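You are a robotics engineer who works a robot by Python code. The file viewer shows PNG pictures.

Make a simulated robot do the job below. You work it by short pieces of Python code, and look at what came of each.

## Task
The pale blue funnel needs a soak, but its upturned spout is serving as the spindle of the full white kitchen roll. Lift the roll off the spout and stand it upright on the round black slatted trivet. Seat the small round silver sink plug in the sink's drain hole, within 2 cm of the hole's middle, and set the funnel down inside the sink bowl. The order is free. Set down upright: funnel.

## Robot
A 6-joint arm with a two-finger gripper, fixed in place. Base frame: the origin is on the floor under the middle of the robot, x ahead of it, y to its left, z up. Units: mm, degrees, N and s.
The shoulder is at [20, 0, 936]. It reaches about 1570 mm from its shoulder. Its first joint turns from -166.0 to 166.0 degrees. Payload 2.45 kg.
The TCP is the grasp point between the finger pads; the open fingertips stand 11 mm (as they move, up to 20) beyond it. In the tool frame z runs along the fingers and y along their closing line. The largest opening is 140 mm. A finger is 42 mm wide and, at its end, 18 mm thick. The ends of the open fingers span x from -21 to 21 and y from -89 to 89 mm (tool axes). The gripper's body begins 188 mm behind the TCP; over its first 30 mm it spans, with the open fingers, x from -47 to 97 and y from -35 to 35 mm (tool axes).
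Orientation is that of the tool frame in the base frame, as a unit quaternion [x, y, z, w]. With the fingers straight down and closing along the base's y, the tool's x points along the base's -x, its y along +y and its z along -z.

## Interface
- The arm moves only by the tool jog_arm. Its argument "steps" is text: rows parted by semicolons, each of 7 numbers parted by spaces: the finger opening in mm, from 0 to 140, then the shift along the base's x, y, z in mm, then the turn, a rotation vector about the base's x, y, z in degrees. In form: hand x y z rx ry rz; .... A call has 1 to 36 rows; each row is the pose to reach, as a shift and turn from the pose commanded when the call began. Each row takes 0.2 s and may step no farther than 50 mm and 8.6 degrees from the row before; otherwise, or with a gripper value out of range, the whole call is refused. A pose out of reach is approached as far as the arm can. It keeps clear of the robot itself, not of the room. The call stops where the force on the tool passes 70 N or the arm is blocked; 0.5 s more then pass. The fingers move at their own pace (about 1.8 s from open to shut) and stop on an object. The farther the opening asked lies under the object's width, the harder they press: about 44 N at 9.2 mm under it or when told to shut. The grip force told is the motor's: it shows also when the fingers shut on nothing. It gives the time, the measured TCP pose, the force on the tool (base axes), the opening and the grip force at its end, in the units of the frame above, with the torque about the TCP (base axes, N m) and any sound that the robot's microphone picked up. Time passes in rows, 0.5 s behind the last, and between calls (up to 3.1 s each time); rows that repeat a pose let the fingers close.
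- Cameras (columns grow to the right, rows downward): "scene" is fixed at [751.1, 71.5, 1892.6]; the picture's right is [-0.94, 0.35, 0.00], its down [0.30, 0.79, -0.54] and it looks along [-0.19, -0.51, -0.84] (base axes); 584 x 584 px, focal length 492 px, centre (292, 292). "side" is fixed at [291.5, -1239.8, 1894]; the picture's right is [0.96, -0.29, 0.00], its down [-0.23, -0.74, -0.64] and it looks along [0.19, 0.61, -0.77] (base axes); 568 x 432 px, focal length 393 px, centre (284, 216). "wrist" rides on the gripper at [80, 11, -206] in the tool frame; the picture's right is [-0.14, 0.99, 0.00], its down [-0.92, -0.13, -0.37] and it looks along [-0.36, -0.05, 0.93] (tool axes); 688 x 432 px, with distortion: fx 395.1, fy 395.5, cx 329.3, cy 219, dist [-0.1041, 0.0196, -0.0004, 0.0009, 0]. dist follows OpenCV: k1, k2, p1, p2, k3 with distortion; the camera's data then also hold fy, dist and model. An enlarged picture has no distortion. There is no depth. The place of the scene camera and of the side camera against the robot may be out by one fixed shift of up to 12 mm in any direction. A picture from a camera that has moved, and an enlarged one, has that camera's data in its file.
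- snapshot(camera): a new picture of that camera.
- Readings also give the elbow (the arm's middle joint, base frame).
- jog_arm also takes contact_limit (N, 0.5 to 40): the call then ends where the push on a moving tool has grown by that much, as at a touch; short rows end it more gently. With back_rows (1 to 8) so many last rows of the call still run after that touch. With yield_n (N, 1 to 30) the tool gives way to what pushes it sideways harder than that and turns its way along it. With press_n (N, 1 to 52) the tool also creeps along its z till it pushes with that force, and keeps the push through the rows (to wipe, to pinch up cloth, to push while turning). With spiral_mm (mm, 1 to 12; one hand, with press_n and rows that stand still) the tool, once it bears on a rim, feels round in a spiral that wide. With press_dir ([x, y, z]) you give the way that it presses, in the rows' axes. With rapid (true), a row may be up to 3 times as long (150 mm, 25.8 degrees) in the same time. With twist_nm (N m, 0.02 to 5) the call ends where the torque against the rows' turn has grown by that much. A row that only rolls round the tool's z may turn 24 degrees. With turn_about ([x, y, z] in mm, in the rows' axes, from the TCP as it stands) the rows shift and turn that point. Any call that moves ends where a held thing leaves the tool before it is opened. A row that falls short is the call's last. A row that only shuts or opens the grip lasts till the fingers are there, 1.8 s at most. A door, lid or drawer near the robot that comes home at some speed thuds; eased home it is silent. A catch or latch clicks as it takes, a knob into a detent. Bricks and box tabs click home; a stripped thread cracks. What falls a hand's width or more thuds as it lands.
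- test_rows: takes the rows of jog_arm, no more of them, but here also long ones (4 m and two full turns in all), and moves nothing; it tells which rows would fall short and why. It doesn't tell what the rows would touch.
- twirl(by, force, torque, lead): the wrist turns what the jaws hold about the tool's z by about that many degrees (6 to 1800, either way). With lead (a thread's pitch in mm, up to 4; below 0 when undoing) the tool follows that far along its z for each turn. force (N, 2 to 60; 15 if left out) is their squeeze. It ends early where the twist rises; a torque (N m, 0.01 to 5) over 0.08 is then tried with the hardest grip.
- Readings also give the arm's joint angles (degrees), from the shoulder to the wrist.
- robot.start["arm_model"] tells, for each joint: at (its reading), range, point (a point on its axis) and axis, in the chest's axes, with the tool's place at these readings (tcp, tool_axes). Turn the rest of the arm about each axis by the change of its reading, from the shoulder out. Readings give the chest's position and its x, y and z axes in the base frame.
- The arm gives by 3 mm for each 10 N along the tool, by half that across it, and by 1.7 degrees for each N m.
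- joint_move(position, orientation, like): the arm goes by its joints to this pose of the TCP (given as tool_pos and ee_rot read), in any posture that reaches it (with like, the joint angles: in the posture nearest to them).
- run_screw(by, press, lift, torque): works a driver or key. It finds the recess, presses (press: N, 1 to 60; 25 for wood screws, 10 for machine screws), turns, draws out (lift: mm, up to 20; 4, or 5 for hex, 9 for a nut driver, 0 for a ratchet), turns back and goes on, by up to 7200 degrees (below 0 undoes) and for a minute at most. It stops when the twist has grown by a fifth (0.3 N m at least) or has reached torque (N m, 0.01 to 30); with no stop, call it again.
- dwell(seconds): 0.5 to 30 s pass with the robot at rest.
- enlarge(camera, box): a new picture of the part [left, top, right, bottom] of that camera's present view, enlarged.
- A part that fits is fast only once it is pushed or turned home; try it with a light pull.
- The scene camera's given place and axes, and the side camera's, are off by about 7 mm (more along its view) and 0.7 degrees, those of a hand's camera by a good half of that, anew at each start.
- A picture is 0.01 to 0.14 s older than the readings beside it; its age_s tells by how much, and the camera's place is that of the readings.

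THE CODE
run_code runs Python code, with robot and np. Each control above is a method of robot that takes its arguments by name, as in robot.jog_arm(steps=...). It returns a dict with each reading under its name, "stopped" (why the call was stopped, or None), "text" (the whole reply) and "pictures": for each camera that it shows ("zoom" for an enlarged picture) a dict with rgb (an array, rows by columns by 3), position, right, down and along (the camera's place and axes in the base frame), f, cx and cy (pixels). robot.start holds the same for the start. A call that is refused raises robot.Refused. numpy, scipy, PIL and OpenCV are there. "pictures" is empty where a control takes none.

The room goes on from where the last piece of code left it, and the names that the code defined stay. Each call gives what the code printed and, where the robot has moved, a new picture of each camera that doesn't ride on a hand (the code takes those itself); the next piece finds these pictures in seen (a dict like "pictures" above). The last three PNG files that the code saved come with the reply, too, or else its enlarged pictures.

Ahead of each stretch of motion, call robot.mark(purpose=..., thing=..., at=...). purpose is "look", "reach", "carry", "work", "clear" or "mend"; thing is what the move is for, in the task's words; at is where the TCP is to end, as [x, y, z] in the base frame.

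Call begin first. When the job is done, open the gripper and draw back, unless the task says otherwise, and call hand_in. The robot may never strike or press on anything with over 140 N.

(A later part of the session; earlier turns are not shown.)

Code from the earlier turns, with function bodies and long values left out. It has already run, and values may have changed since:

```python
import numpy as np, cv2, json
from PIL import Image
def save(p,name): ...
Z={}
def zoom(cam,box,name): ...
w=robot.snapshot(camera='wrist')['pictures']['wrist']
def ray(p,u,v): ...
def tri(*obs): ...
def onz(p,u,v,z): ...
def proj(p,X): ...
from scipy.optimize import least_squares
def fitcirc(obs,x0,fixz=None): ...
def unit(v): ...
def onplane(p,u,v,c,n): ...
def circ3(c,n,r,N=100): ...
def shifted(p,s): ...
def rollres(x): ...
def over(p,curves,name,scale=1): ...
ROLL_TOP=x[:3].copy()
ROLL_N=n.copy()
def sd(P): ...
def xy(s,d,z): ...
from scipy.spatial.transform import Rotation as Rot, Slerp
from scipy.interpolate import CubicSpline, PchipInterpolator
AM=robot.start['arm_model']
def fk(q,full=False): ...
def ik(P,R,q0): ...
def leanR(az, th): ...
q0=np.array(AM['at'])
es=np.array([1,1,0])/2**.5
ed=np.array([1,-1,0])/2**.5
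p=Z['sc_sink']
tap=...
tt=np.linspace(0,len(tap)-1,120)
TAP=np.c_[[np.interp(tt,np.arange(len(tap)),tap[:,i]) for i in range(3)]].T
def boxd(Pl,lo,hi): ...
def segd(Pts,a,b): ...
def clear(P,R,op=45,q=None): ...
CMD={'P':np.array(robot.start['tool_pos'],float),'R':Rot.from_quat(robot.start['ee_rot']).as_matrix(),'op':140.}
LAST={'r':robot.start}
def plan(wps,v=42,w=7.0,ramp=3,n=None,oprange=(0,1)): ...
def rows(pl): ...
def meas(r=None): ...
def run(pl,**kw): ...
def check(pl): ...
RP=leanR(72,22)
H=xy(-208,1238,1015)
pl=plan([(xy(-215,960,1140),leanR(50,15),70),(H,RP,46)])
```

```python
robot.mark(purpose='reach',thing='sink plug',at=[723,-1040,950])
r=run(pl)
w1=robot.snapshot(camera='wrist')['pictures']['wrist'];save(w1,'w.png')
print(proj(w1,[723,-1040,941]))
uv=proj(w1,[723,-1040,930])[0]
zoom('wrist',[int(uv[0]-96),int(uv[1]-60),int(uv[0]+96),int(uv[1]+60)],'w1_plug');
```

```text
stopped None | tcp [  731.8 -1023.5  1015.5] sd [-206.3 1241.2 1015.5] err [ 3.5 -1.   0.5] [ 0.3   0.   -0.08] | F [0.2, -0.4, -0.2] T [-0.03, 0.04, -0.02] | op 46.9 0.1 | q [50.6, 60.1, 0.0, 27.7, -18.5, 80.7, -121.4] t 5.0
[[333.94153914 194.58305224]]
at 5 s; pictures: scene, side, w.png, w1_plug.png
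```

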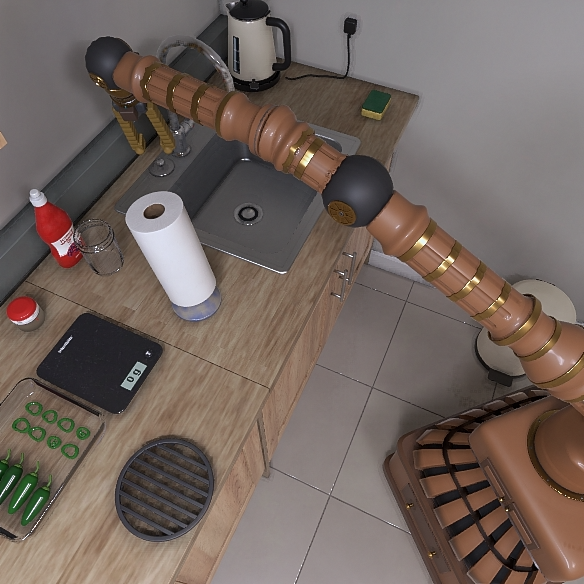

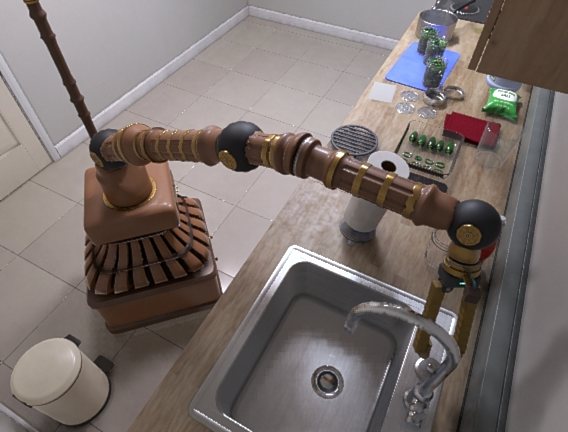

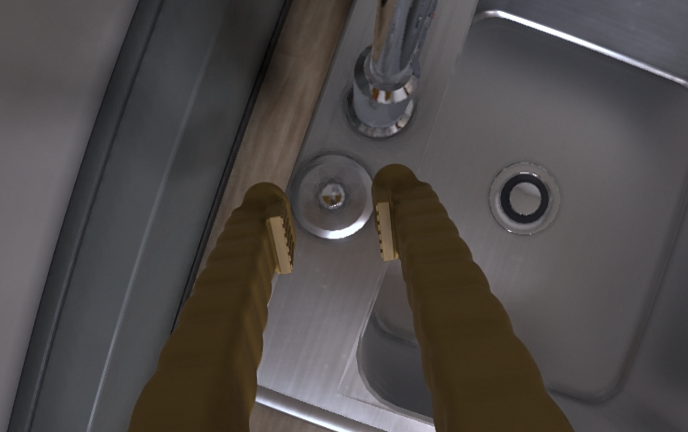

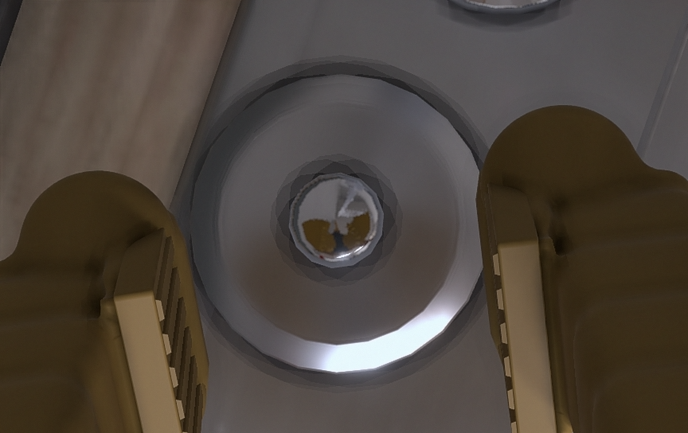

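```python
rr=robot.snapshot(camera='wrist');print(rr['text']);LAST['r']=rr if 'tool_pos' in rr else LAST['r']
P,R=meas()
w1z=Z['w1_plug']
print('knob wrist on z=941',onz(w1z,336,220,941).round(1),'radius',np.linalg.norm(onz(w1z,383,220,939)-onz(w1z,289,220,939))/2)
print('disc',onz(w1z,339,223,920).round(1),np.linalg.norm(onz(w1z,339,74,920)-onz(w1z,339,373,920))/2)
print('knob 3',tri((Z['sc_plug'],252,221),(Z['sd_plug'],292,131),(w1z,336,220)))
print('drain wrist',onz(w1,525,198,741).round(1), tri((w1,525,198),(w,248,326)))
a=zoom('scene',[105,95,205,195],'sc_h')
b=zoom('side',[390,290,500,400],'sd_h')
c=zoom('wrist',[220,145,440,285],'w1_h')
def axes(P,R): return [P+np.outer(np.linspace(-60,20,5),R[:,2]),P+np.outer(np.linspace(-23,23,5),R[:,1]),P+np.outer(np.linspace(-21,21,5),R[:,0])]
def caps(P,R,op,zc=10,r=9):
    out=[]
    for sy in (-1,1):
        for sx in (-1,1):
            cc=P+R@[sx*12,sy*(op/2+r),zc]; out.append(cc)
    return out
for p,nm in [(a,'a.png'),(b,'b.png'),(c,'c.png')]:
    over(p,axes(P,R)+[circ3(cc,unit(cc-p['position']),9) for cc in caps(P,R,46.9)],nm)
```

```text
taken
knob wrist on z=941 [  724.8 -1040.    941. ] radius 10.053462028693774
disc [  724.8 -1040.6   920. ] 33.97598562256803
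knob 3 (array([  723.8, -1039.5,   940.8]), [0.8, 1.7, 1.1])
drain wrist [ 508.9 -946.6  741. ] (array([ 511.3, -945.2,  744.6]), [2.1, 2.1])
at 5 s; pictures: a.png, b.png, c.png
```

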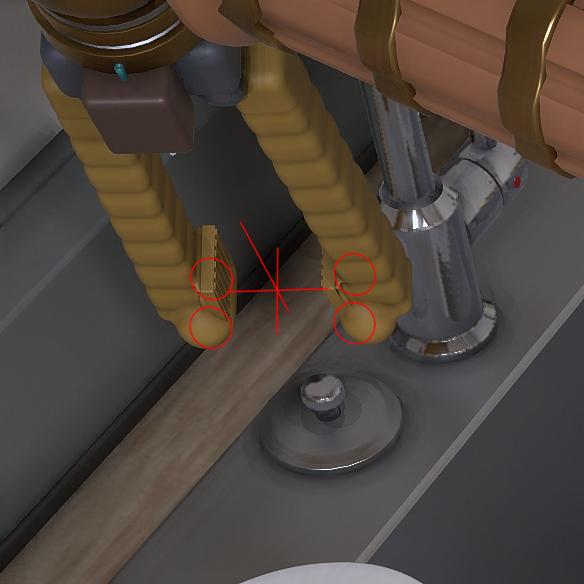

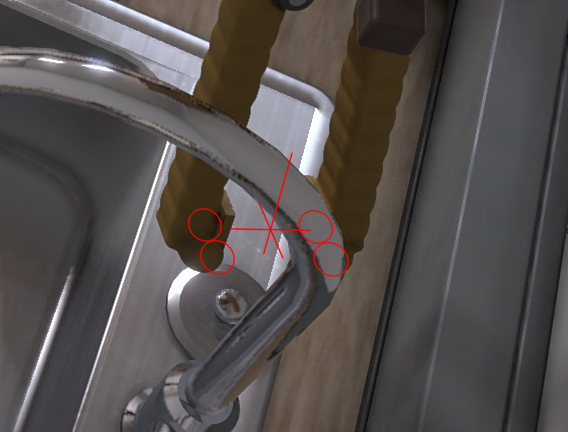

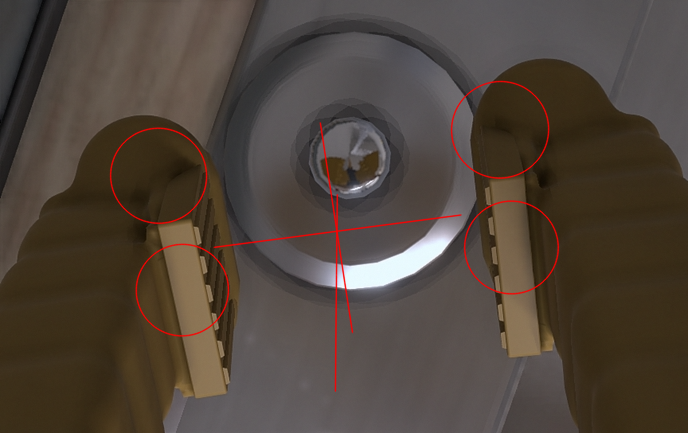

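```python
p=Z['sc_plug']
K=np.array([723.3,-1039.5,941]);h=unit((p['position']-K)*[1,1,0])
for nm,uv,rad in [('top',(252,221),0),('knob front top',(254,241),9),('knob front bottom',(255,254),9.5),('stem base',(261,268),5.5),('disc front top',(272,335),34),('disc front bot',(273,343),33),('disc back',(262,198),-34)]:
    print(nm,onplane(p,*uv,K+h*rad,h).round(1))
im=cv2.resize(p['rgb'][170:370,140:400],None,fx=4,fy=4,interpolation=cv2.INTER_CUBIC);im=np.clip(im*1.8,0,255).astype(np.uint8);Image.fromarray(im).save('a.png')
c=Z['w1_h'];im=np.clip(cv2.resize(c['rgb'],None,fx=1.6,fy=1.6,interpolation=cv2.INTER_CUBIC)*2.0,0,255).astype(np.uint8);Image.fromarray(im).save('b.png')
for uv,sg in [((192,218),-1),((226,395),-1),((204,166),-1),((491,178),1),((508,357),1),((482,128),1)]:
    print(uv,((onplane(c,*uv,P+R[:,1]*(sg*23.45+2.6),R[:,1])-P)@R).round(1))
for s_ in [((208,325),(142,180)),((366,318),(546,128))]:
    o,d=ray(c,*s_[1]);print([((o+d*t-P)@R).round(1) for t in (215,225,235)])
```

```text
top [  724.3 -1039.5   941.6]
knob front top [  725.7 -1030.6   941. ]
knob front bottom [  726.6 -1030.1   936. ]
stem base [  726.  -1034.1   926.1]
disc front top [  729.3 -1005.6   922.4]
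disc front bot [  729.8 -1006.7   918.1]
disc back [  718.1 -1073.4   921.1]
(192, 218) [ 16.1 -20.9 -27.3]
(226, 395) [-15.6 -20.9 -28.5]
(204, 166) [ 17.8 -20.9  -6.3]
(491, 178) [ 20.2  26.1 -38.5]
(508, 357) [-10.8  26.  -36.4]
(482, 128) [ 25.7  26.  -31.2]
[array([ 16.9, -32. ,  -6.9]), array([ 14. , -34. ,   2.4]), array([ 11. , -36.1,  11.7])]
[array([15.7, 39.2, -4.2]), array([12.6, 40.5,  5.2]), array([ 9.6, 41.7, 14.6])]
at 5 s; pictures: a.png, b.png
```

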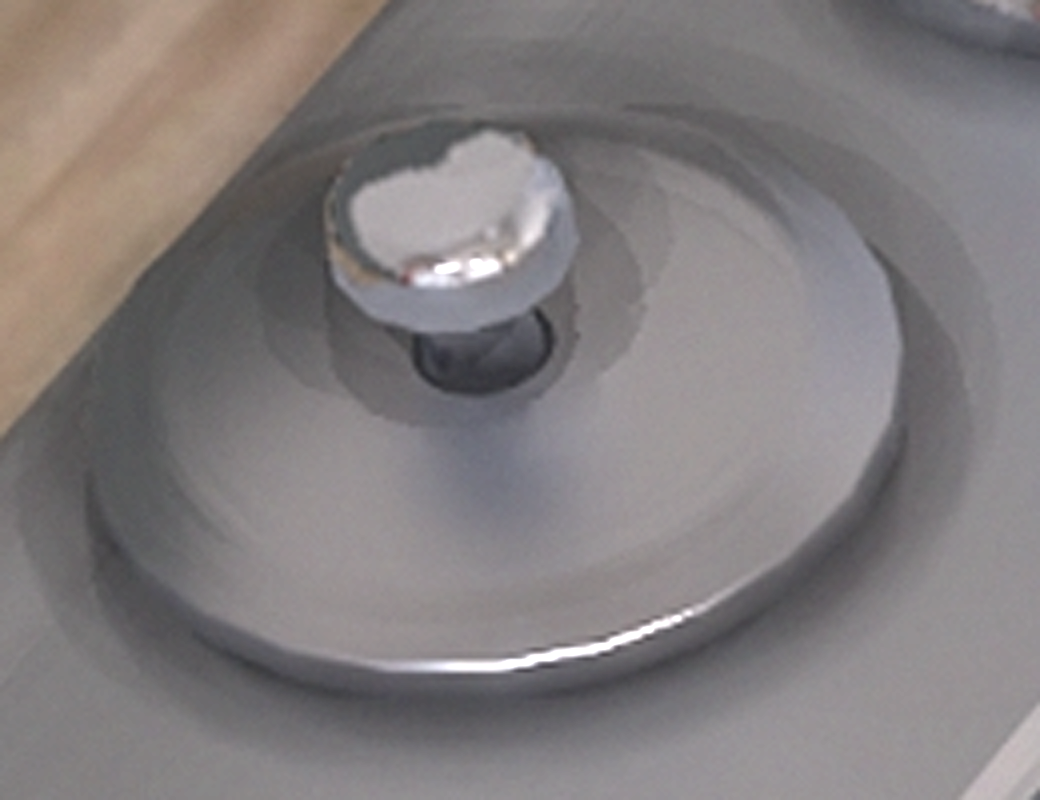

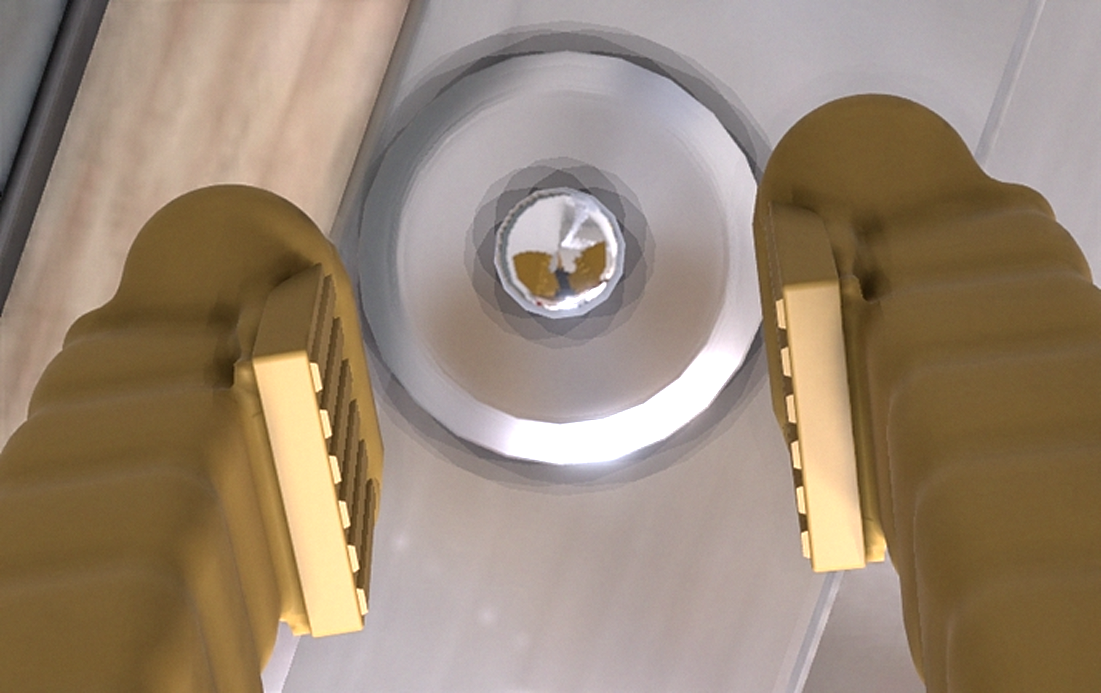

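```python
def camR(p): return np.c_[p['right'],p['down'],p['along']]
P0,R0=meas(robot.start)
cw=robot.start['pictures']['wrist']
CP=R0.T@(cw['position']-P0);CR=R0.T@camR(cw);print(CP,CR)
def tool_from_cam(p):
    R=camR(p)@np.linalg.inv(CR);U,_,V=np.linalg.svd(R);R=U@V;return p['position']-R@CP,R
for p in (w,w1,Z['w1_plug'],Z['w1_h'],rr['pictures']['wrist']):
    a,b=tool_from_cam(p);print(a.round(1),np.degrees(Rot.from_matrix(b@CMD['R'].T).as_rotvec()).round(2))
print(CMD['P'],P,rr.keys())
```

```text
[  78.8   10.2 -207.1] [[-0.1375 -0.9212 -0.364 ]
 [ 0.9905 -0.1275 -0.0516]
 [ 0.0011 -0.3676  0.9299]]
[  60.1 -688.7 1286.1] [ 13.81 -19.01 -71.06]
[  728.9 -1025.   1016.5] [ 0.31  0.06 -0.22]
[  728.9 -1025.   1016.5] [ 0.31  0.06 -0.22]
[  728.9 -1025.   1016.5] [ 0.31  0.06 -0.22]
[  728.9 -1025.   1016.5] [ 0.31  0.06 -0.22]
[  728.31998462 -1022.4764056   1015.        ] [  731.8 -1023.5  1015.5] dict_keys(['stopped', 'text', 'taken', 'pictures'])
at 5 s; pictures: none, as the robot has not moved
```

```python
Pn,_=tool_from_cam(w1)
tgt=CMD['P']+np.array([725.7,-1040.3,962])-Pn
pl=plan([(tgt+[0,0,18],RP,36),(tgt,RP,33)],v=16,ramp=2)
robot.mark(purpose='reach',thing='sink plug',at=[725,-1040,950])
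r=run(pl)
def wshot(name,box=None):
    p=robot.snapshot(camera='wrist')['pictures']['wrist'] if box is None else robot.enlarge(camera='wrist',box=box)['pictures']['zoom']
    Z[name]=p;save(p,name+'.png');a,b=tool_from_cam(p);print('pose now',a.round(1),'vs cmd',(a-CMD['P']).round(1),np.degrees(Rot.from_matrix(b@CMD['R'].T).as_rotvec()).round(2));return p
c=wshot('w2',[220,145,440,285]);Pn,Rn=tool_from_cam(c)
over(c,[np.array([Pn,Pn-[0,0,22]]),circ3(np.array([Pn[0],Pn[1],939]),np.array([0,0,1.]),10)],'w2.png')
a=zoom('scene',[125,125,195,195],'sc_h2')
b=zoom('side',[390,320,470,400],'sd_h2')
```

```text
stopped None | tcp [  728.  -1038.7   960.1] sd [-219.7 1249.2  960.1] err [ 2.8 -0.9 -0.4] [-0.08 -0.27 -0.1 ] | F [-0.4, -0.3, 0.3] T [-0.02, -0.01, 0.0] | op 33.4 0.0 | q [51.2, 60.5, 0.0, 32.5, -18.8, 75.1, -120.0] t 6.6
pose now [  724.3 -1039.7   959.8] vs cmd [-0.8 -1.9 -0.7] [-0.07 -0.24 -0.19]
at 7 s; pictures: scene, side, w2.png, sc_h2.png, sd_h2.png
```

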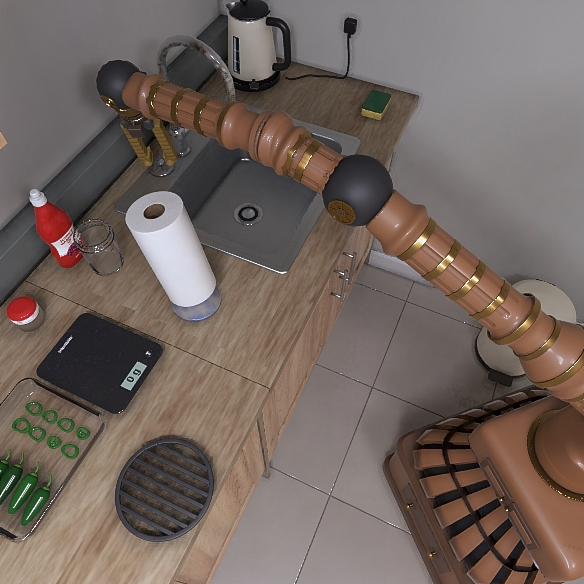

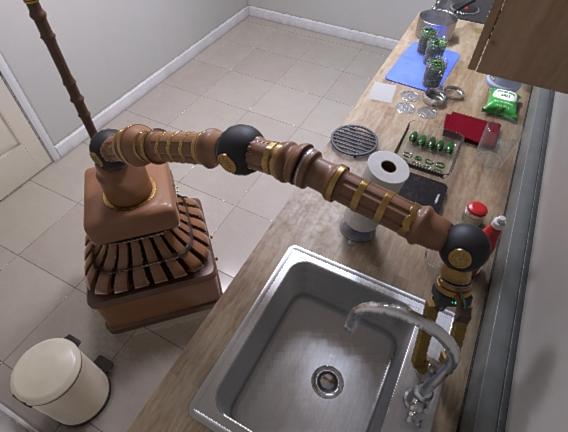

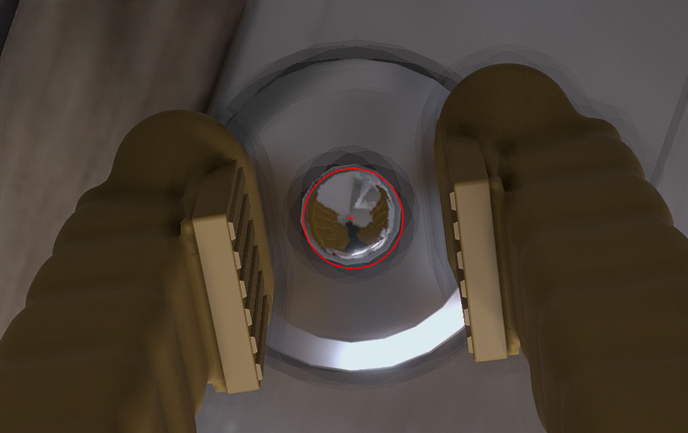

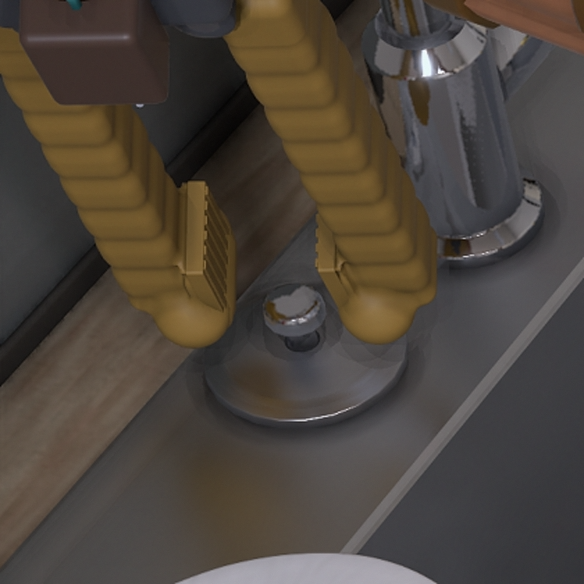

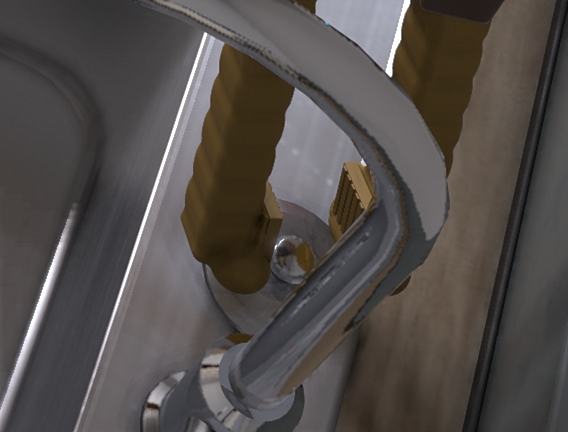

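```python
pl=[(CMD['P']+[0,0,-dz],np.zeros(3),33) for dz in (2.5,5,7,8.5,10,11.5,13,14.5,16)]
r=run(pl,contact_limit=2.5)
c=wshot('w3',[220,145,440,285])
a=zoom('scene',[125,125,195,195],'sc_h3')
```

```text
stopped None | tcp [  725.3 -1038.    943.2] sd [-221.1 1246.8  943.2] err [ 0.1 -0.2 -1.3] [-0.08 -0.27 -0.1 ] | F [-0.3, 0.3, -0.3] T [-0.02, -0.05, -0.01] | op 33.4 0.0 | q [51.2, 60.4, 0.0, 34.6, -19.0, 73.3, -119.4] t 8.8
pose now [  723.2 -1038.8   943.8] vs cmd [-2.  -1.  -0.7] [ 0.07 -0.21 -0.09]
at 9 s; pictures: scene, side, w3.png, sc_h3.png
```

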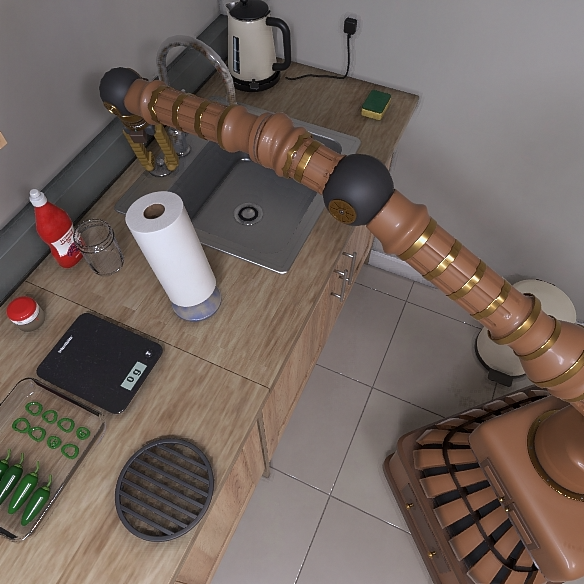

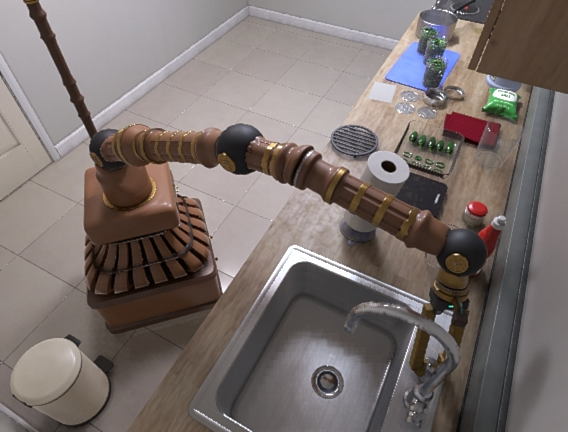

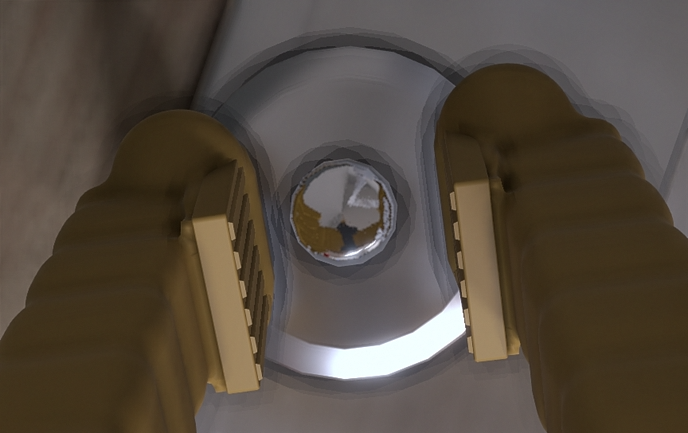

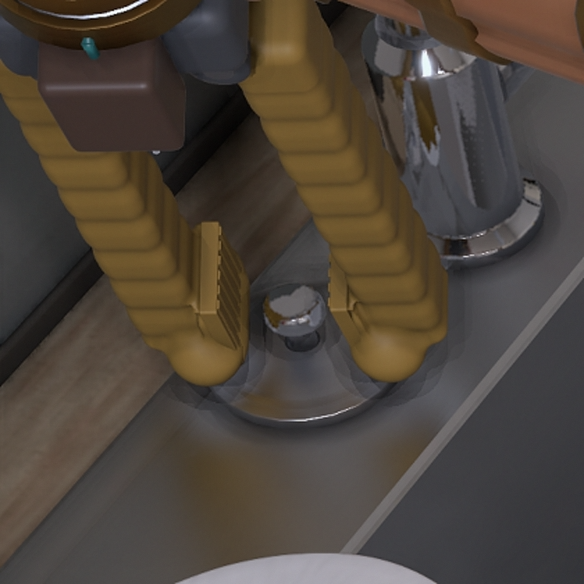

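```python
r=run([(CMD['P'],np.zeros(3),14)])
c=wshot('w4',[220,145,440,285])
a=zoom('scene',[125,125,195,195],'sc_h4')
```

```text
stopped None | tcp [  725.5 -1038.2   943. ] sd [-221.1 1247.1  943. ] err [ 0.3 -0.4 -1.5] [-0.06 -0.12 -0.13] | F [-0.3, -1.0, -0.6] T [0.02, 0.01, -0.03] | op 20.9 22.4 | q [51.2, 60.5, 0.0, 34.4, -19.0, 73.4, -119.5] t 10.0
pose now [  723.3 -1039.    943.6] vs cmd [-1.8 -1.2 -0.9] [ 0.1  -0.19 -0.09]
at 10 s; pictures: scene, side, w4.png, sc_h4.png
```

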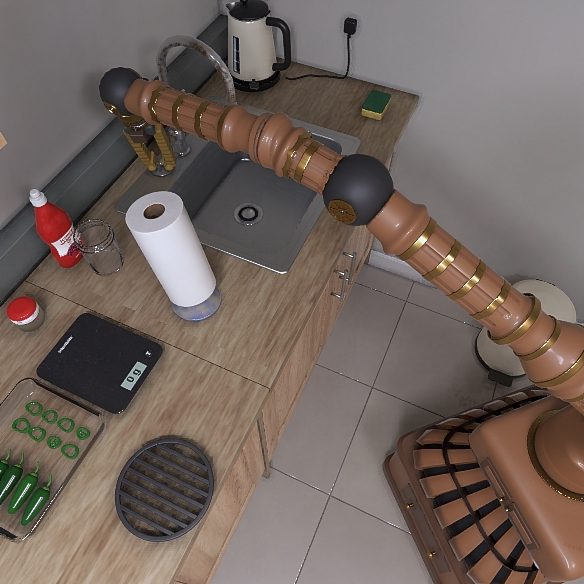

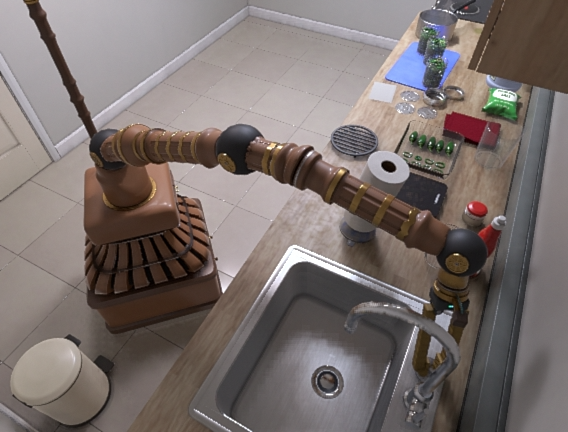

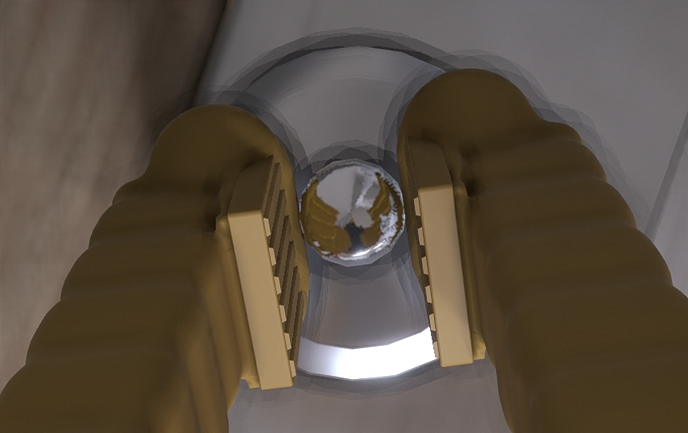

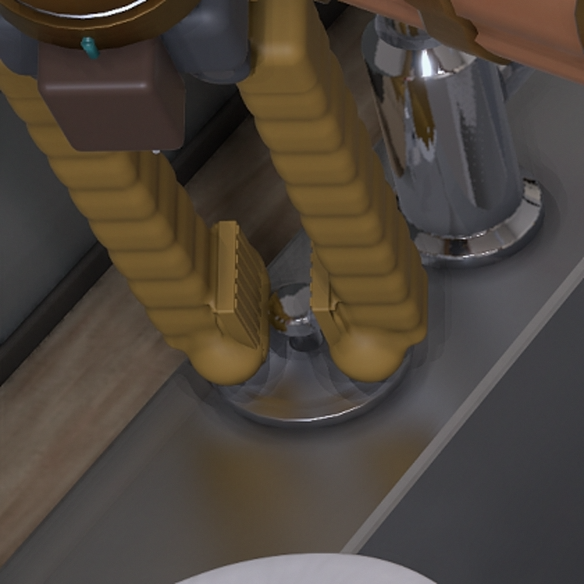

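```python
DR=np.array([511.3,-945.6,741.])
Pc=CMD['P'].copy()
hov=np.array([DR[0]+1.5,DR[1]+0.5,800])
pl=plan([(Pc+[2,2,22],),(xy(-208,1200,985),),(xy(-205,1110,960),),(xy(-215,1050,885),),(xy(-270,1032,825),),(hov,)],v=30,ramp=3)
check(pl);print(robot.test_rows(steps=rows(pl))['text'])
```

```text
[-220.6 1246.6  949.2] 14 {'fing': 23, 'body': 35, 'wrist': 95, 'hous': 97, 'fore': 123, 'reach': 0} [  51.   61.    0.   34.  -19.   74. -120.]
[-218.9 1246.6  963.2] 14 {'fing': 24, 'body': 36, 'wrist': 97, 'hous': 100, 'fore': 125, 'reach': 0} [  51.   61.    0.   32.  -19.   76. -120.]
[-213.2 1232.   978.3] 14 {'fing': 34, 'body': 45, 'wrist': 104, 'hous': 106, 'fore': 131, 'reach': 0} [  51.   58.    0.   37.  -19.   74. -120.]
[-208.4 1205.   984.8] 14 {'fing': 50, 'body': 60, 'wrist': 114, 'hous': 111, 'fore': 136, 'reach': 0} [  51.   53.    0.   45.  -20.   70. -118.]
[-206.7 1176.8  982.8] 14 {'fing': 65, 'body': 68, 'wrist': 120, 'hous': 112, 'fore': 137, 'reach': 0} [  51.   50.    0.   52.  -20.   67. -117.]
[-205.7 1149.3  976. ] 14 {'fing': 78, 'body': 70, 'wrist': 117, 'hous': 114, 'fore': 139, 'reach': 0} [  51.   47.    0.   59.  -21.   63. -115.]
[-205.1 1122.8  966.1] 14 {'fing': 92, 'body': 66, 'wrist': 112, 'hous': 114, 'fore': 140, 'reach': 0} [  51.   45.    0.   65.  -21.   60. -114.]
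[-205.3 1098.3  952.1] 14 {'fing': 105, 'body': 55, 'wrist': 109, 'hous': 116, 'fore': 141, 'reach': 0} [  51.   43.    0.   70.  -22.   57. -113.]
[-207.2 1078.7  931.9] 14 {'fing': 111, 'body': 48, 'wrist': 107, 'hous': 115, 'fore': 140, 'reach': 0} [  51.   42.    0.   74.  -23.   54. -111.]
[-210.3 1062.5  908.8] 14 {'fing': 119, 'body': 44, 'wrist': 105, 'hous': 113, 'fore': 138, 'reach': 0} [  52.   41.    0.   78.  -24.   51. -110.]
[-215.2 1049.6  884.1] 14 {'fing': 128, 'body': 49, 'wrist': 104, 'hous': 110, 'fore': 135, 'reach': 0} [  52.   41.    0.   81.  -25.   48. -109.]
[-229.3 1040.7  861.5] 14 {'fing': 132, 'body': 50, 'wrist': 98, 'hous': 98, 'fore': 123, 'reach': 0} [  53.   42.    0.   83.  -25.   46. -109.]
[-249.3 1034.9  842.4] 14 {'fing': 132, 'body': 43, 'wrist': 89, 'hous': 81, 'fore': 106, 'reach': 0} [  54.   42.    0.   84.  -26.   44. -109.]
[-270.9 1032.   824.3] 14 {'fing': 134, 'body': 42, 'wrist': 78, 'hous': 63, 'fore': 88, 'reach': 0} [  55.   43.    0.   84.  -26.   42. -109.]
[-289.7 1031.1  810.1] 14 {'fing': 137, 'body': 48, 'wrist': 68, 'hous': 48, 'fore': 73, 'reach': 0} [  57.   44.    0.   84.  -27.   41. -110.]
[-301.6 1030.9  802.5] 14 {'fing': 139, 'body': 54, 'wrist': 61, 'hous': 39, 'fore': 64, 'reach': 0} [  57.   44.    0.   84.  -27.   40. -111.]
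[-305.7 1030.9  800. ] 14 {'fing': 140, 'body': 56, 'wrist': 59, 'hous': 37, 'fore': 61, 'reach': 0} [  57.   45.    0.   84.  -27.   40. -111.]
every row is in reach
at 10 s; pictures: scene, side
```

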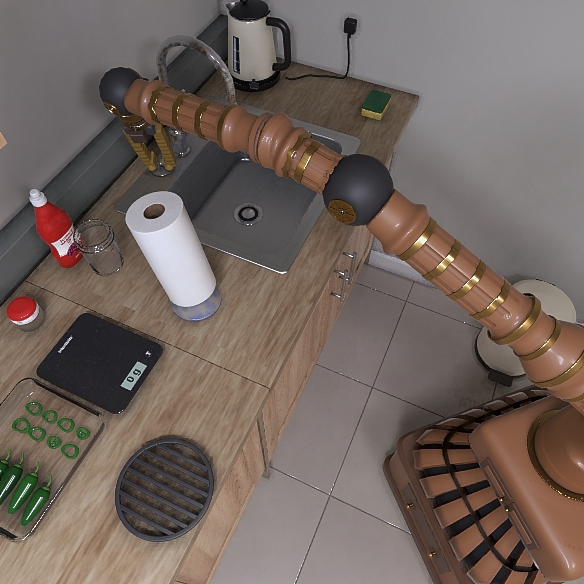

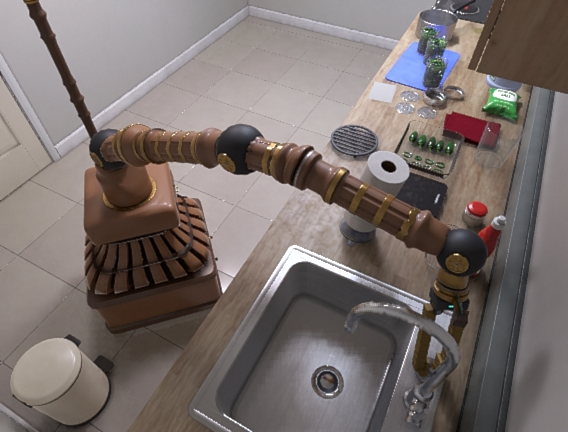

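```python
robot.mark(purpose='carry',thing='sink plug',at=[512,-945,772])
r=run(pl)
c=wshot('w5',[200,130,470,300])
a=zoom('scene',[213,160,283,230],'sc_h5')
b=zoom('side',[290,335,375,420],'sd_h5')
```

```text
stopped None | tcp [ 510.5 -946.2  799.1] sd [-308.1 1030.   799.1] err [-2.3 -1.1 -0.9] [ 0.17  0.19 -0.1 ] | F [0.8, -1.1, -0.1] T [0.03, 0.01, 0.01] | op 20.9 22.6 | q [57.5, 44.6, 0.0, 83.8, -26.5, 40.4, -110.8] t 13.8
pose now [ 511.8 -947.   800. ] vs cmd [-1.  -1.9  0. ] [ 0.13  0.09 -0.13]
at 14 s; pictures: scene, side, w5.png, sc_h5.png, sd_h5.png
```

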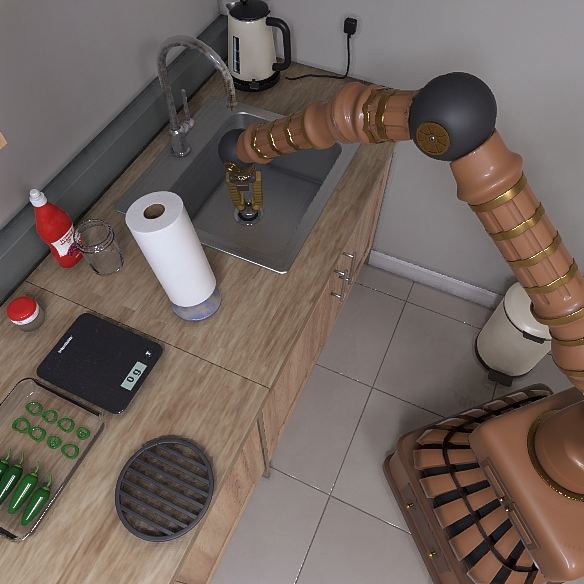

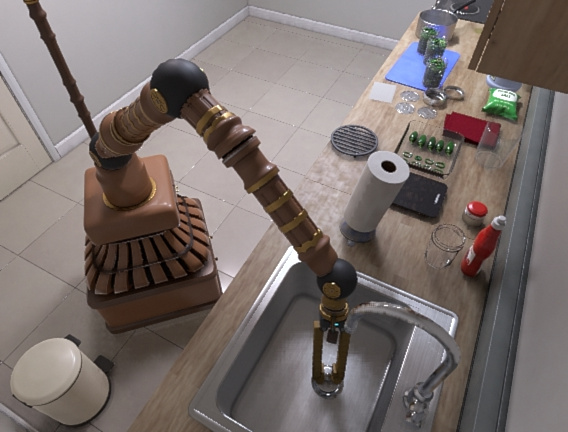

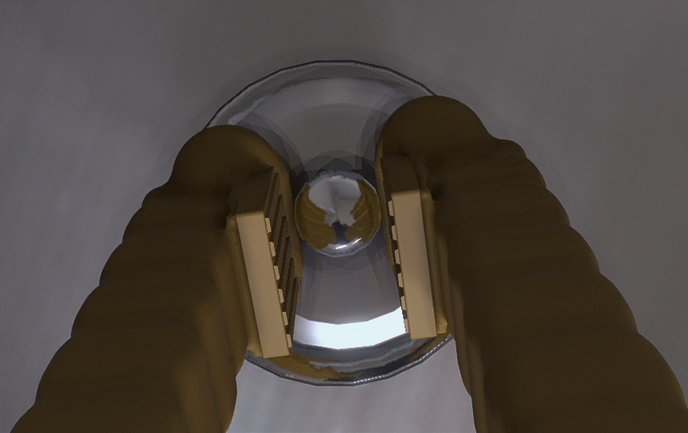

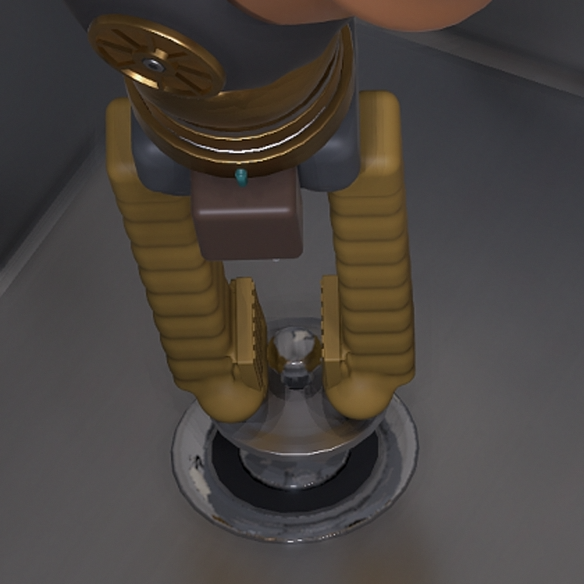

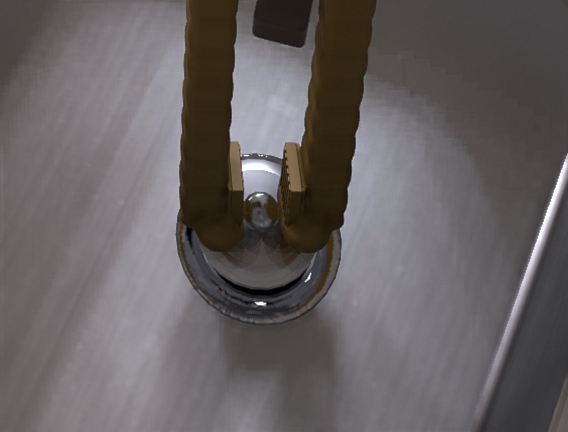

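```python
c=Z['w5'];Pn,Rn=tool_from_cam(c)
ring=[(205,128),(240,93),(290,67),(335,61),(385,69),(430,92),(248,358),(290,379),(340,386),(400,371),(448,340)]
print(fitcirc([(c,ring)],[511,-946,741,46],741), 'knob',onz(c,338,213,792).round(1),'tcp',Pn.round(1))
print(tri((Z['sc_h5'],294,349),(Z['sd_h5'],260,210)))
```

```text
(array([ 514.5, -947.1,  741. ,   46. ]), 0.16) knob [ 510.8 -947.6  792. ] tcp [ 511.8 -947.   800. ]
(array([ 507.7, -946.3,  792.3]), [1.4, 1.4])
at 14 s; pictures: none, as the robot has not moved
```

```python
b=CMD['P']+[3.7,0.5,0]
pl=[(CMD['P']+[2,0.3,-5],np.zeros(3),14)]+[(b+[0,0,-dz],np.zeros(3),14) for dz in (10,15,19,22,24.5,26.5,28,29.5,31,32.5,34,35.5,37,38.5,40)]
r=run(pl,contact_limit=4)
c=wshot('w6',[200,130,470,300])
a=zoom('scene',[213,168,283,238],'sc_h6')
b=zoom('side',[290,335,375,420],'sd_h6')
```

```text
stopped stopped in row 11: the force on the tool changed by as much as was asked; the commanded pose now lies on the row's line, as far along as the tool got | tcp [ 516.5 -945.3  771.5] sd [-303.2 1033.6  771.5] err [0. 0. 0.] [0. 0. 0.] | F [0.6, 0.0, 0.3] T [0.0, 0.01, 0.01] | op 20.9 22.3 | q [57.2, 46.1, 0.0, 84.2, -27.6, 38.9, -109.2] t 16.4
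time: 16.4
tool_pos: [516.5, -945.3, 771.5]
ee_rot: [-0.577, 0.795, -0.11, -0.155]
force: [0.6, 0.0, 0.3]
ft_torque: [0.0, 0.01, 0.01]
opening: 20.9
grasp_force: 22.3
joint angles: [57.2, 46.1, 0.0, 84.2, -27.6, 38.9, -109.2]
elbow: [309.6, -453.2, 1386.4]
joints allow a turn about the tool's z of: [280.0, -60.0]
chest position: [0.4, 0.4, 936.1]
chest axes: [[1.0, 0.0, -0.0001], [0.0, 1.0, 0.0001], [0.0001, -0.0001, 1.0]]
stopped in row 11: the force on the tool changed by as much as was asked; the commanded pose now lies on the row's line, as far along as the tool got
pose now [ 515.2 -945.9  771.5] vs cmd [-1.3 -0.6  0. ] [ 0.03 -0.02  0.09]
at 16 s; pictures: scene, side, w6.png, sc_h6.png, sd_h6.png
```

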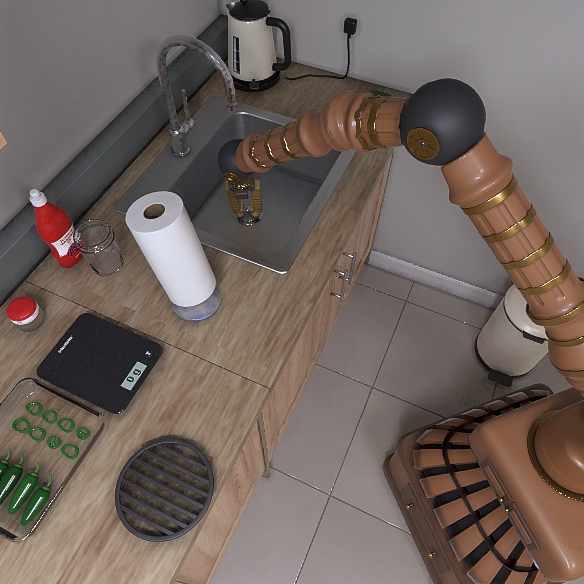

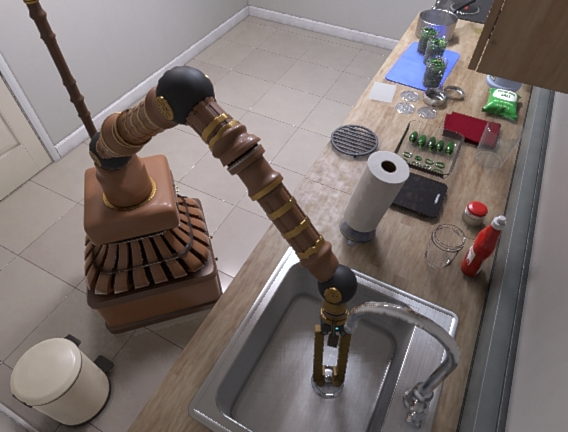

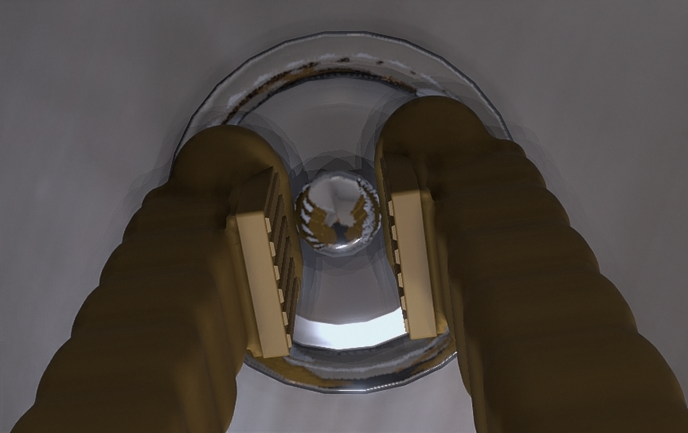

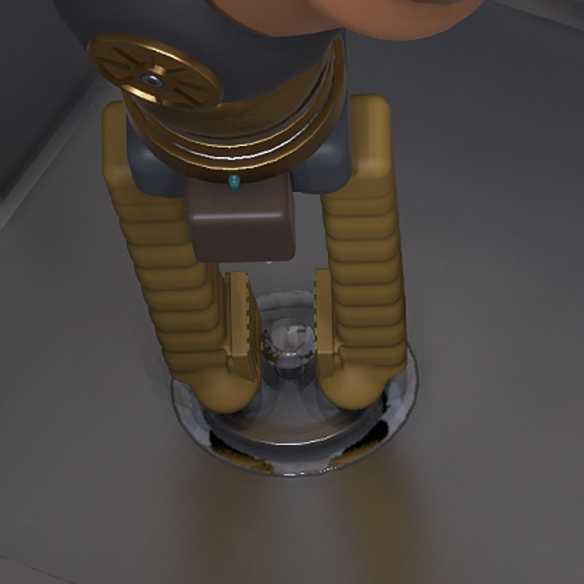

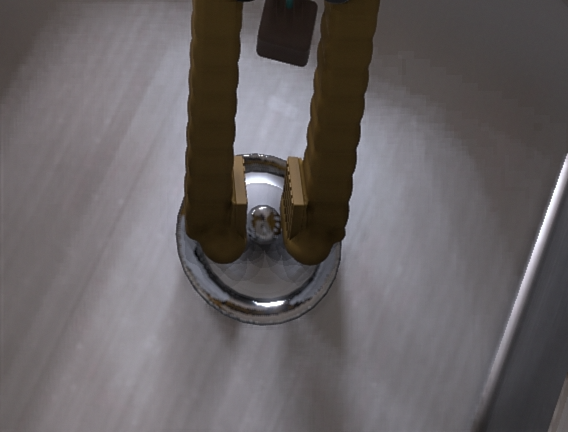

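```python
def axisR(n,az):
    z=-unit(n);L=np.array([np.cos(np.radians(az)),np.sin(np.radians(az)),0]);x=unit(-L-(-L@z)*z);return np.c_[x,np.cross(z,x),z]
RR=axisR(ROLL_N,55)
Pc=CMD['P'].copy()
HR=ROLL_TOP+ROLL_N*55
zoom('scene',[0,100,80,180],'sc_cab')
# dry plan
op0=CMD['op'];CMD['op']=40
pl=plan([(Pc+[1,4,28],None,42),(xy(-262,1010,840),None,55),(xy(-205,975,950),None,80),(xy(-140,960,1120),leanR(65,13),120),(xy(-50,968,1245),leanR(58,3),140),(HR,RR,140)],v=42,ramp=3)
check(pl);print(len(pl));print(robot.test_rows(steps=rows(pl))['text']);CMD['op']=op0
```

```text
[-303.  1033.5  778.2] 40 {'fing': 161, 'body': 78, 'wrist': 68, 'hous': 42, 'fore': 68, 'reach': 0} [  57.   46.    0.   84.  -27.   39. -110.]
[-300.  1031.7  797.9] 42 {'fing': 144, 'body': 59, 'wrist': 63, 'hous': 40, 'fore': 65, 'reach': 0} [  57.   45.    0.   84.  -27.   41. -110.]
[-281.1 1021.   822.2] 48 {'fing': 133, 'body': 41, 'wrist': 75, 'hous': 59, 'fore': 83, 'reach': 0} [  56.   43.    0.   85.  -27.   41. -110.]
[-255.8 1006.2  849.2] 57 {'fing': 133, 'body': 46, 'wrist': 92, 'hous': 88, 'fore': 113, 'reach': 0} [  55.   40.    0.   87.  -26.   42. -109.]
[-236.7  993.3  882. ] 65 {'fing': 134, 'body': 55, 'wrist': 105, 'hous': 113, 'fore': 136, 'reach': 0} [  54.   37.    0.   88.  -26.   44. -109.]
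[-219.9  982.1  916.7] 73 {'fing': 140, 'body': 68, 'wrist': 122, 'hous': 137, 'fore': 160, 'reach': 0} [  53.   35.    0.   89.  -25.   46. -109.]
[-203.8  974.6  952.6] 81 {'fing': 143, 'body': 86, 'wrist': 140, 'hous': 160, 'fore': 182, 'reach': 0} [  52.   33.    0.   89.  -25.   49. -109.]
[-189.3  969.6  989.7] 90 {'fing': 142, 'body': 101, 'wrist': 155, 'hous': 181, 'fore': 201, 'reach': 0} [  51.   31.    0.   87.  -23.   52. -110.]
[-176.3  965.3 1027.4] 99 {'fing': 139, 'body': 112, 'wrist': 166, 'hous': 198, 'fore': 218, 'reach': 0} [  51.   30.    0.   85.  -20.   57. -111.]
[-163.3  962.1 1065.2] 108 {'fing': 139, 'body': 125, 'wrist': 179, 'hous': 214, 'fore': 233, 'reach': 0} [  51.   29.    0.   81.  -17.   62. -112.]
[-148.4  960.2 1102.4] 117 {'fing': 142, 'body': 139, 'wrist': 195, 'hous': 233, 'fore': 251, 'reach': 0} [  51.   29.    0.   78.  -14.   67. -112.]
[-130.9  960.2 1138.5] 123 {'fing': 154, 'body': 161, 'wrist': 214, 'hous': 257, 'fore': 274, 'reach': 0} [  50.   29.    0.   74.  -11.   73. -111.]
[-113.2  961.5 1174.5] 129 {'fing': 171, 'body': 186, 'wrist': 236, 'hous': 283, 'fore': 300, 'reach': 0} [  50.   29.    0.   70.   -9.   78. -111.]
[ -93.2  963.5 1209.1] 135 {'fing': 191, 'body': 213, 'wrist': 261, 'hous': 310, 'fore': 327, 'reach': 0} [  49.   29.    0.   65.   -6.   82. -109.]
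[ -66.3  966.4 1238.5] 139 {'fing': 217, 'body': 240, 'wrist': 289, 'hous': 337, 'fore': 354, 'reach': 0} [  49.   30.    0.   60.   -4.   88. -107.]
[ -27.9  970.1 1247.4] 140 {'fing': 255, 'body': 260, 'wrist': 313, 'hous': 354, 'fore': 373, 'reach': 0} [  47.   32.    0.   57.   -2.   92. -104.]
[  11.9  973.9 1250.4] 140 {'fing': 293, 'body': 282, 'wrist': 337, 'hous': 371, 'fore': 392, 'reach': 0} [  45.   34.    0.   53.   -1.   96. -101.]
[  51.8  977.8 1252.1] 140 {'fing': 332, 'body': 307, 'wrist': 364, 'hous': 391, 'fore': 413, 'reach': 0} [ 43.  36.   0.  49.   0. 101. -98.]
[  85.1  981.1 1252.8] 140 {'fing': 364, 'body': 331, 'wrist': 388, 'hous': 410, 'fore': 433, 'reach': 0} [ 41.  38.   0.  45.   1. 105. -96.]
[ 105.   983.1 1253. ] 140 {'fing': 383, 'body': 346, 'wrist': 403, 'hous': 423, 'fore': 446, 'reach': 0} [ 40.  40.   0.  42.   1. 107. -95.]
[ 111.7  983.7 1253. ] 140 {'fing': 390, 'body': 351, 'wrist': 408, 'hous': 427, 'fore': 450, 'reach': 0} [ 40.  40.   0.  41.   2. 108. -94.]
21
every row is in reach
at 16 s; pictures: scene, side, sc_cab.png
```

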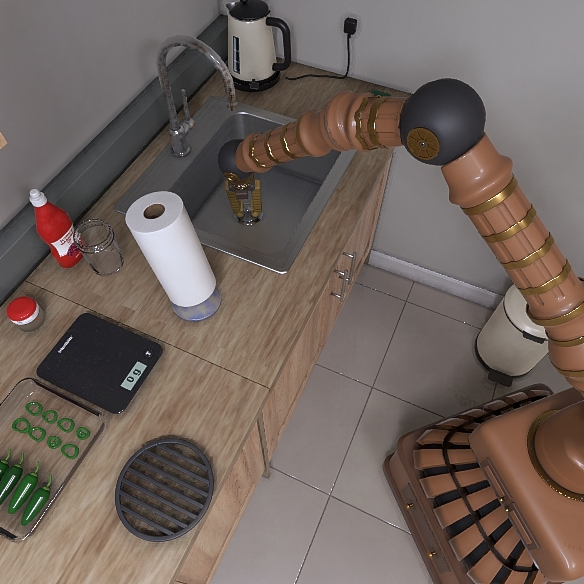

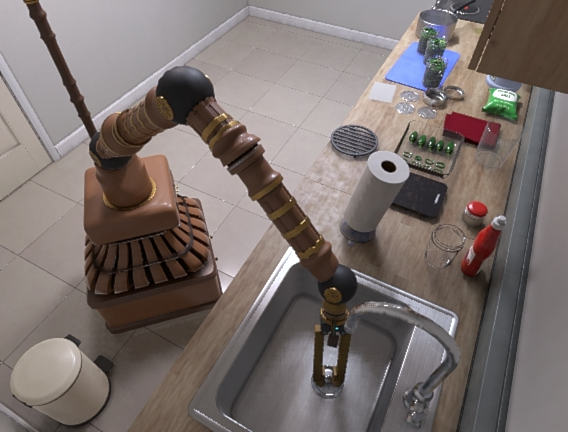

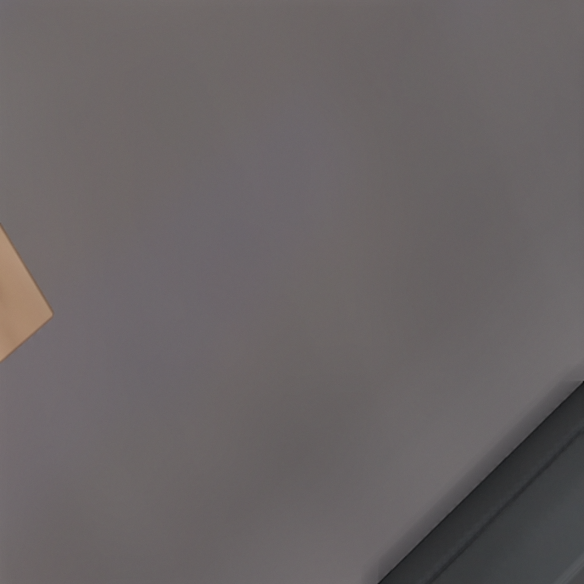

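```python
robot.mark(purpose='clear',thing='sink plug',at=[516,-941,800])
r=run([(CMD['P'],np.zeros(3),40)])
pl=plan([(Pc+[1,4,28],None,42),(xy(-262,1010,840),None,55),(xy(-205,975,950),None,80),(xy(-140,960,1120),leanR(65,13),120),(xy(-50,968,1245),leanR(58,3),140),(HR,RR,140)],v=42,ramp=3)
robot.mark(purpose='reach',thing='kitchen roll',at=list((ROLL_TOP-ROLL_N*22).round()))
r=run(pl)
c=wshot('w7')
a=zoom('scene',[213,178,283,248],'sc_drain2')
b=zoom('side',[290,345,365,420],'sd_drain2')
```

```text
stopped None | tcp [ 516.6 -945.4  771.1] sd [-303.2 1033.8  771.1] err [ 0.1 -0.1 -0.4] [0. 0. 0.] | F [0.5, 0.3, -0.2] T [0.03, -0.04, 0.02] | op 40.5 0.1 | q [57.2, 46.1, 0.0, 84.2, -27.6, 38.9, -109.2] t 17.1
stopped None | tcp [ 776.4 -615.1 1253.5] sd [ 114.1  983.9 1253.5] err [1.8 1.5 0.5] [-0.38  0.1  -0.22] | F [-0.2, -0.4, 0.3] T [-0.06, 0.02, 0.01] | op 139.3 0.1 | q [39.6, 40.3, 0.0, 41.1, 1.3, 107.8, -93.8] t 21.8
pose now [ 774.9 -615.  1254.5] vs cmd [0.3 1.6 1.6] [-0.27  0.09 -0.29]
at 22 s; pictures: scene, side, w7.png, sc_drain2.png, sd_drain2.png
```

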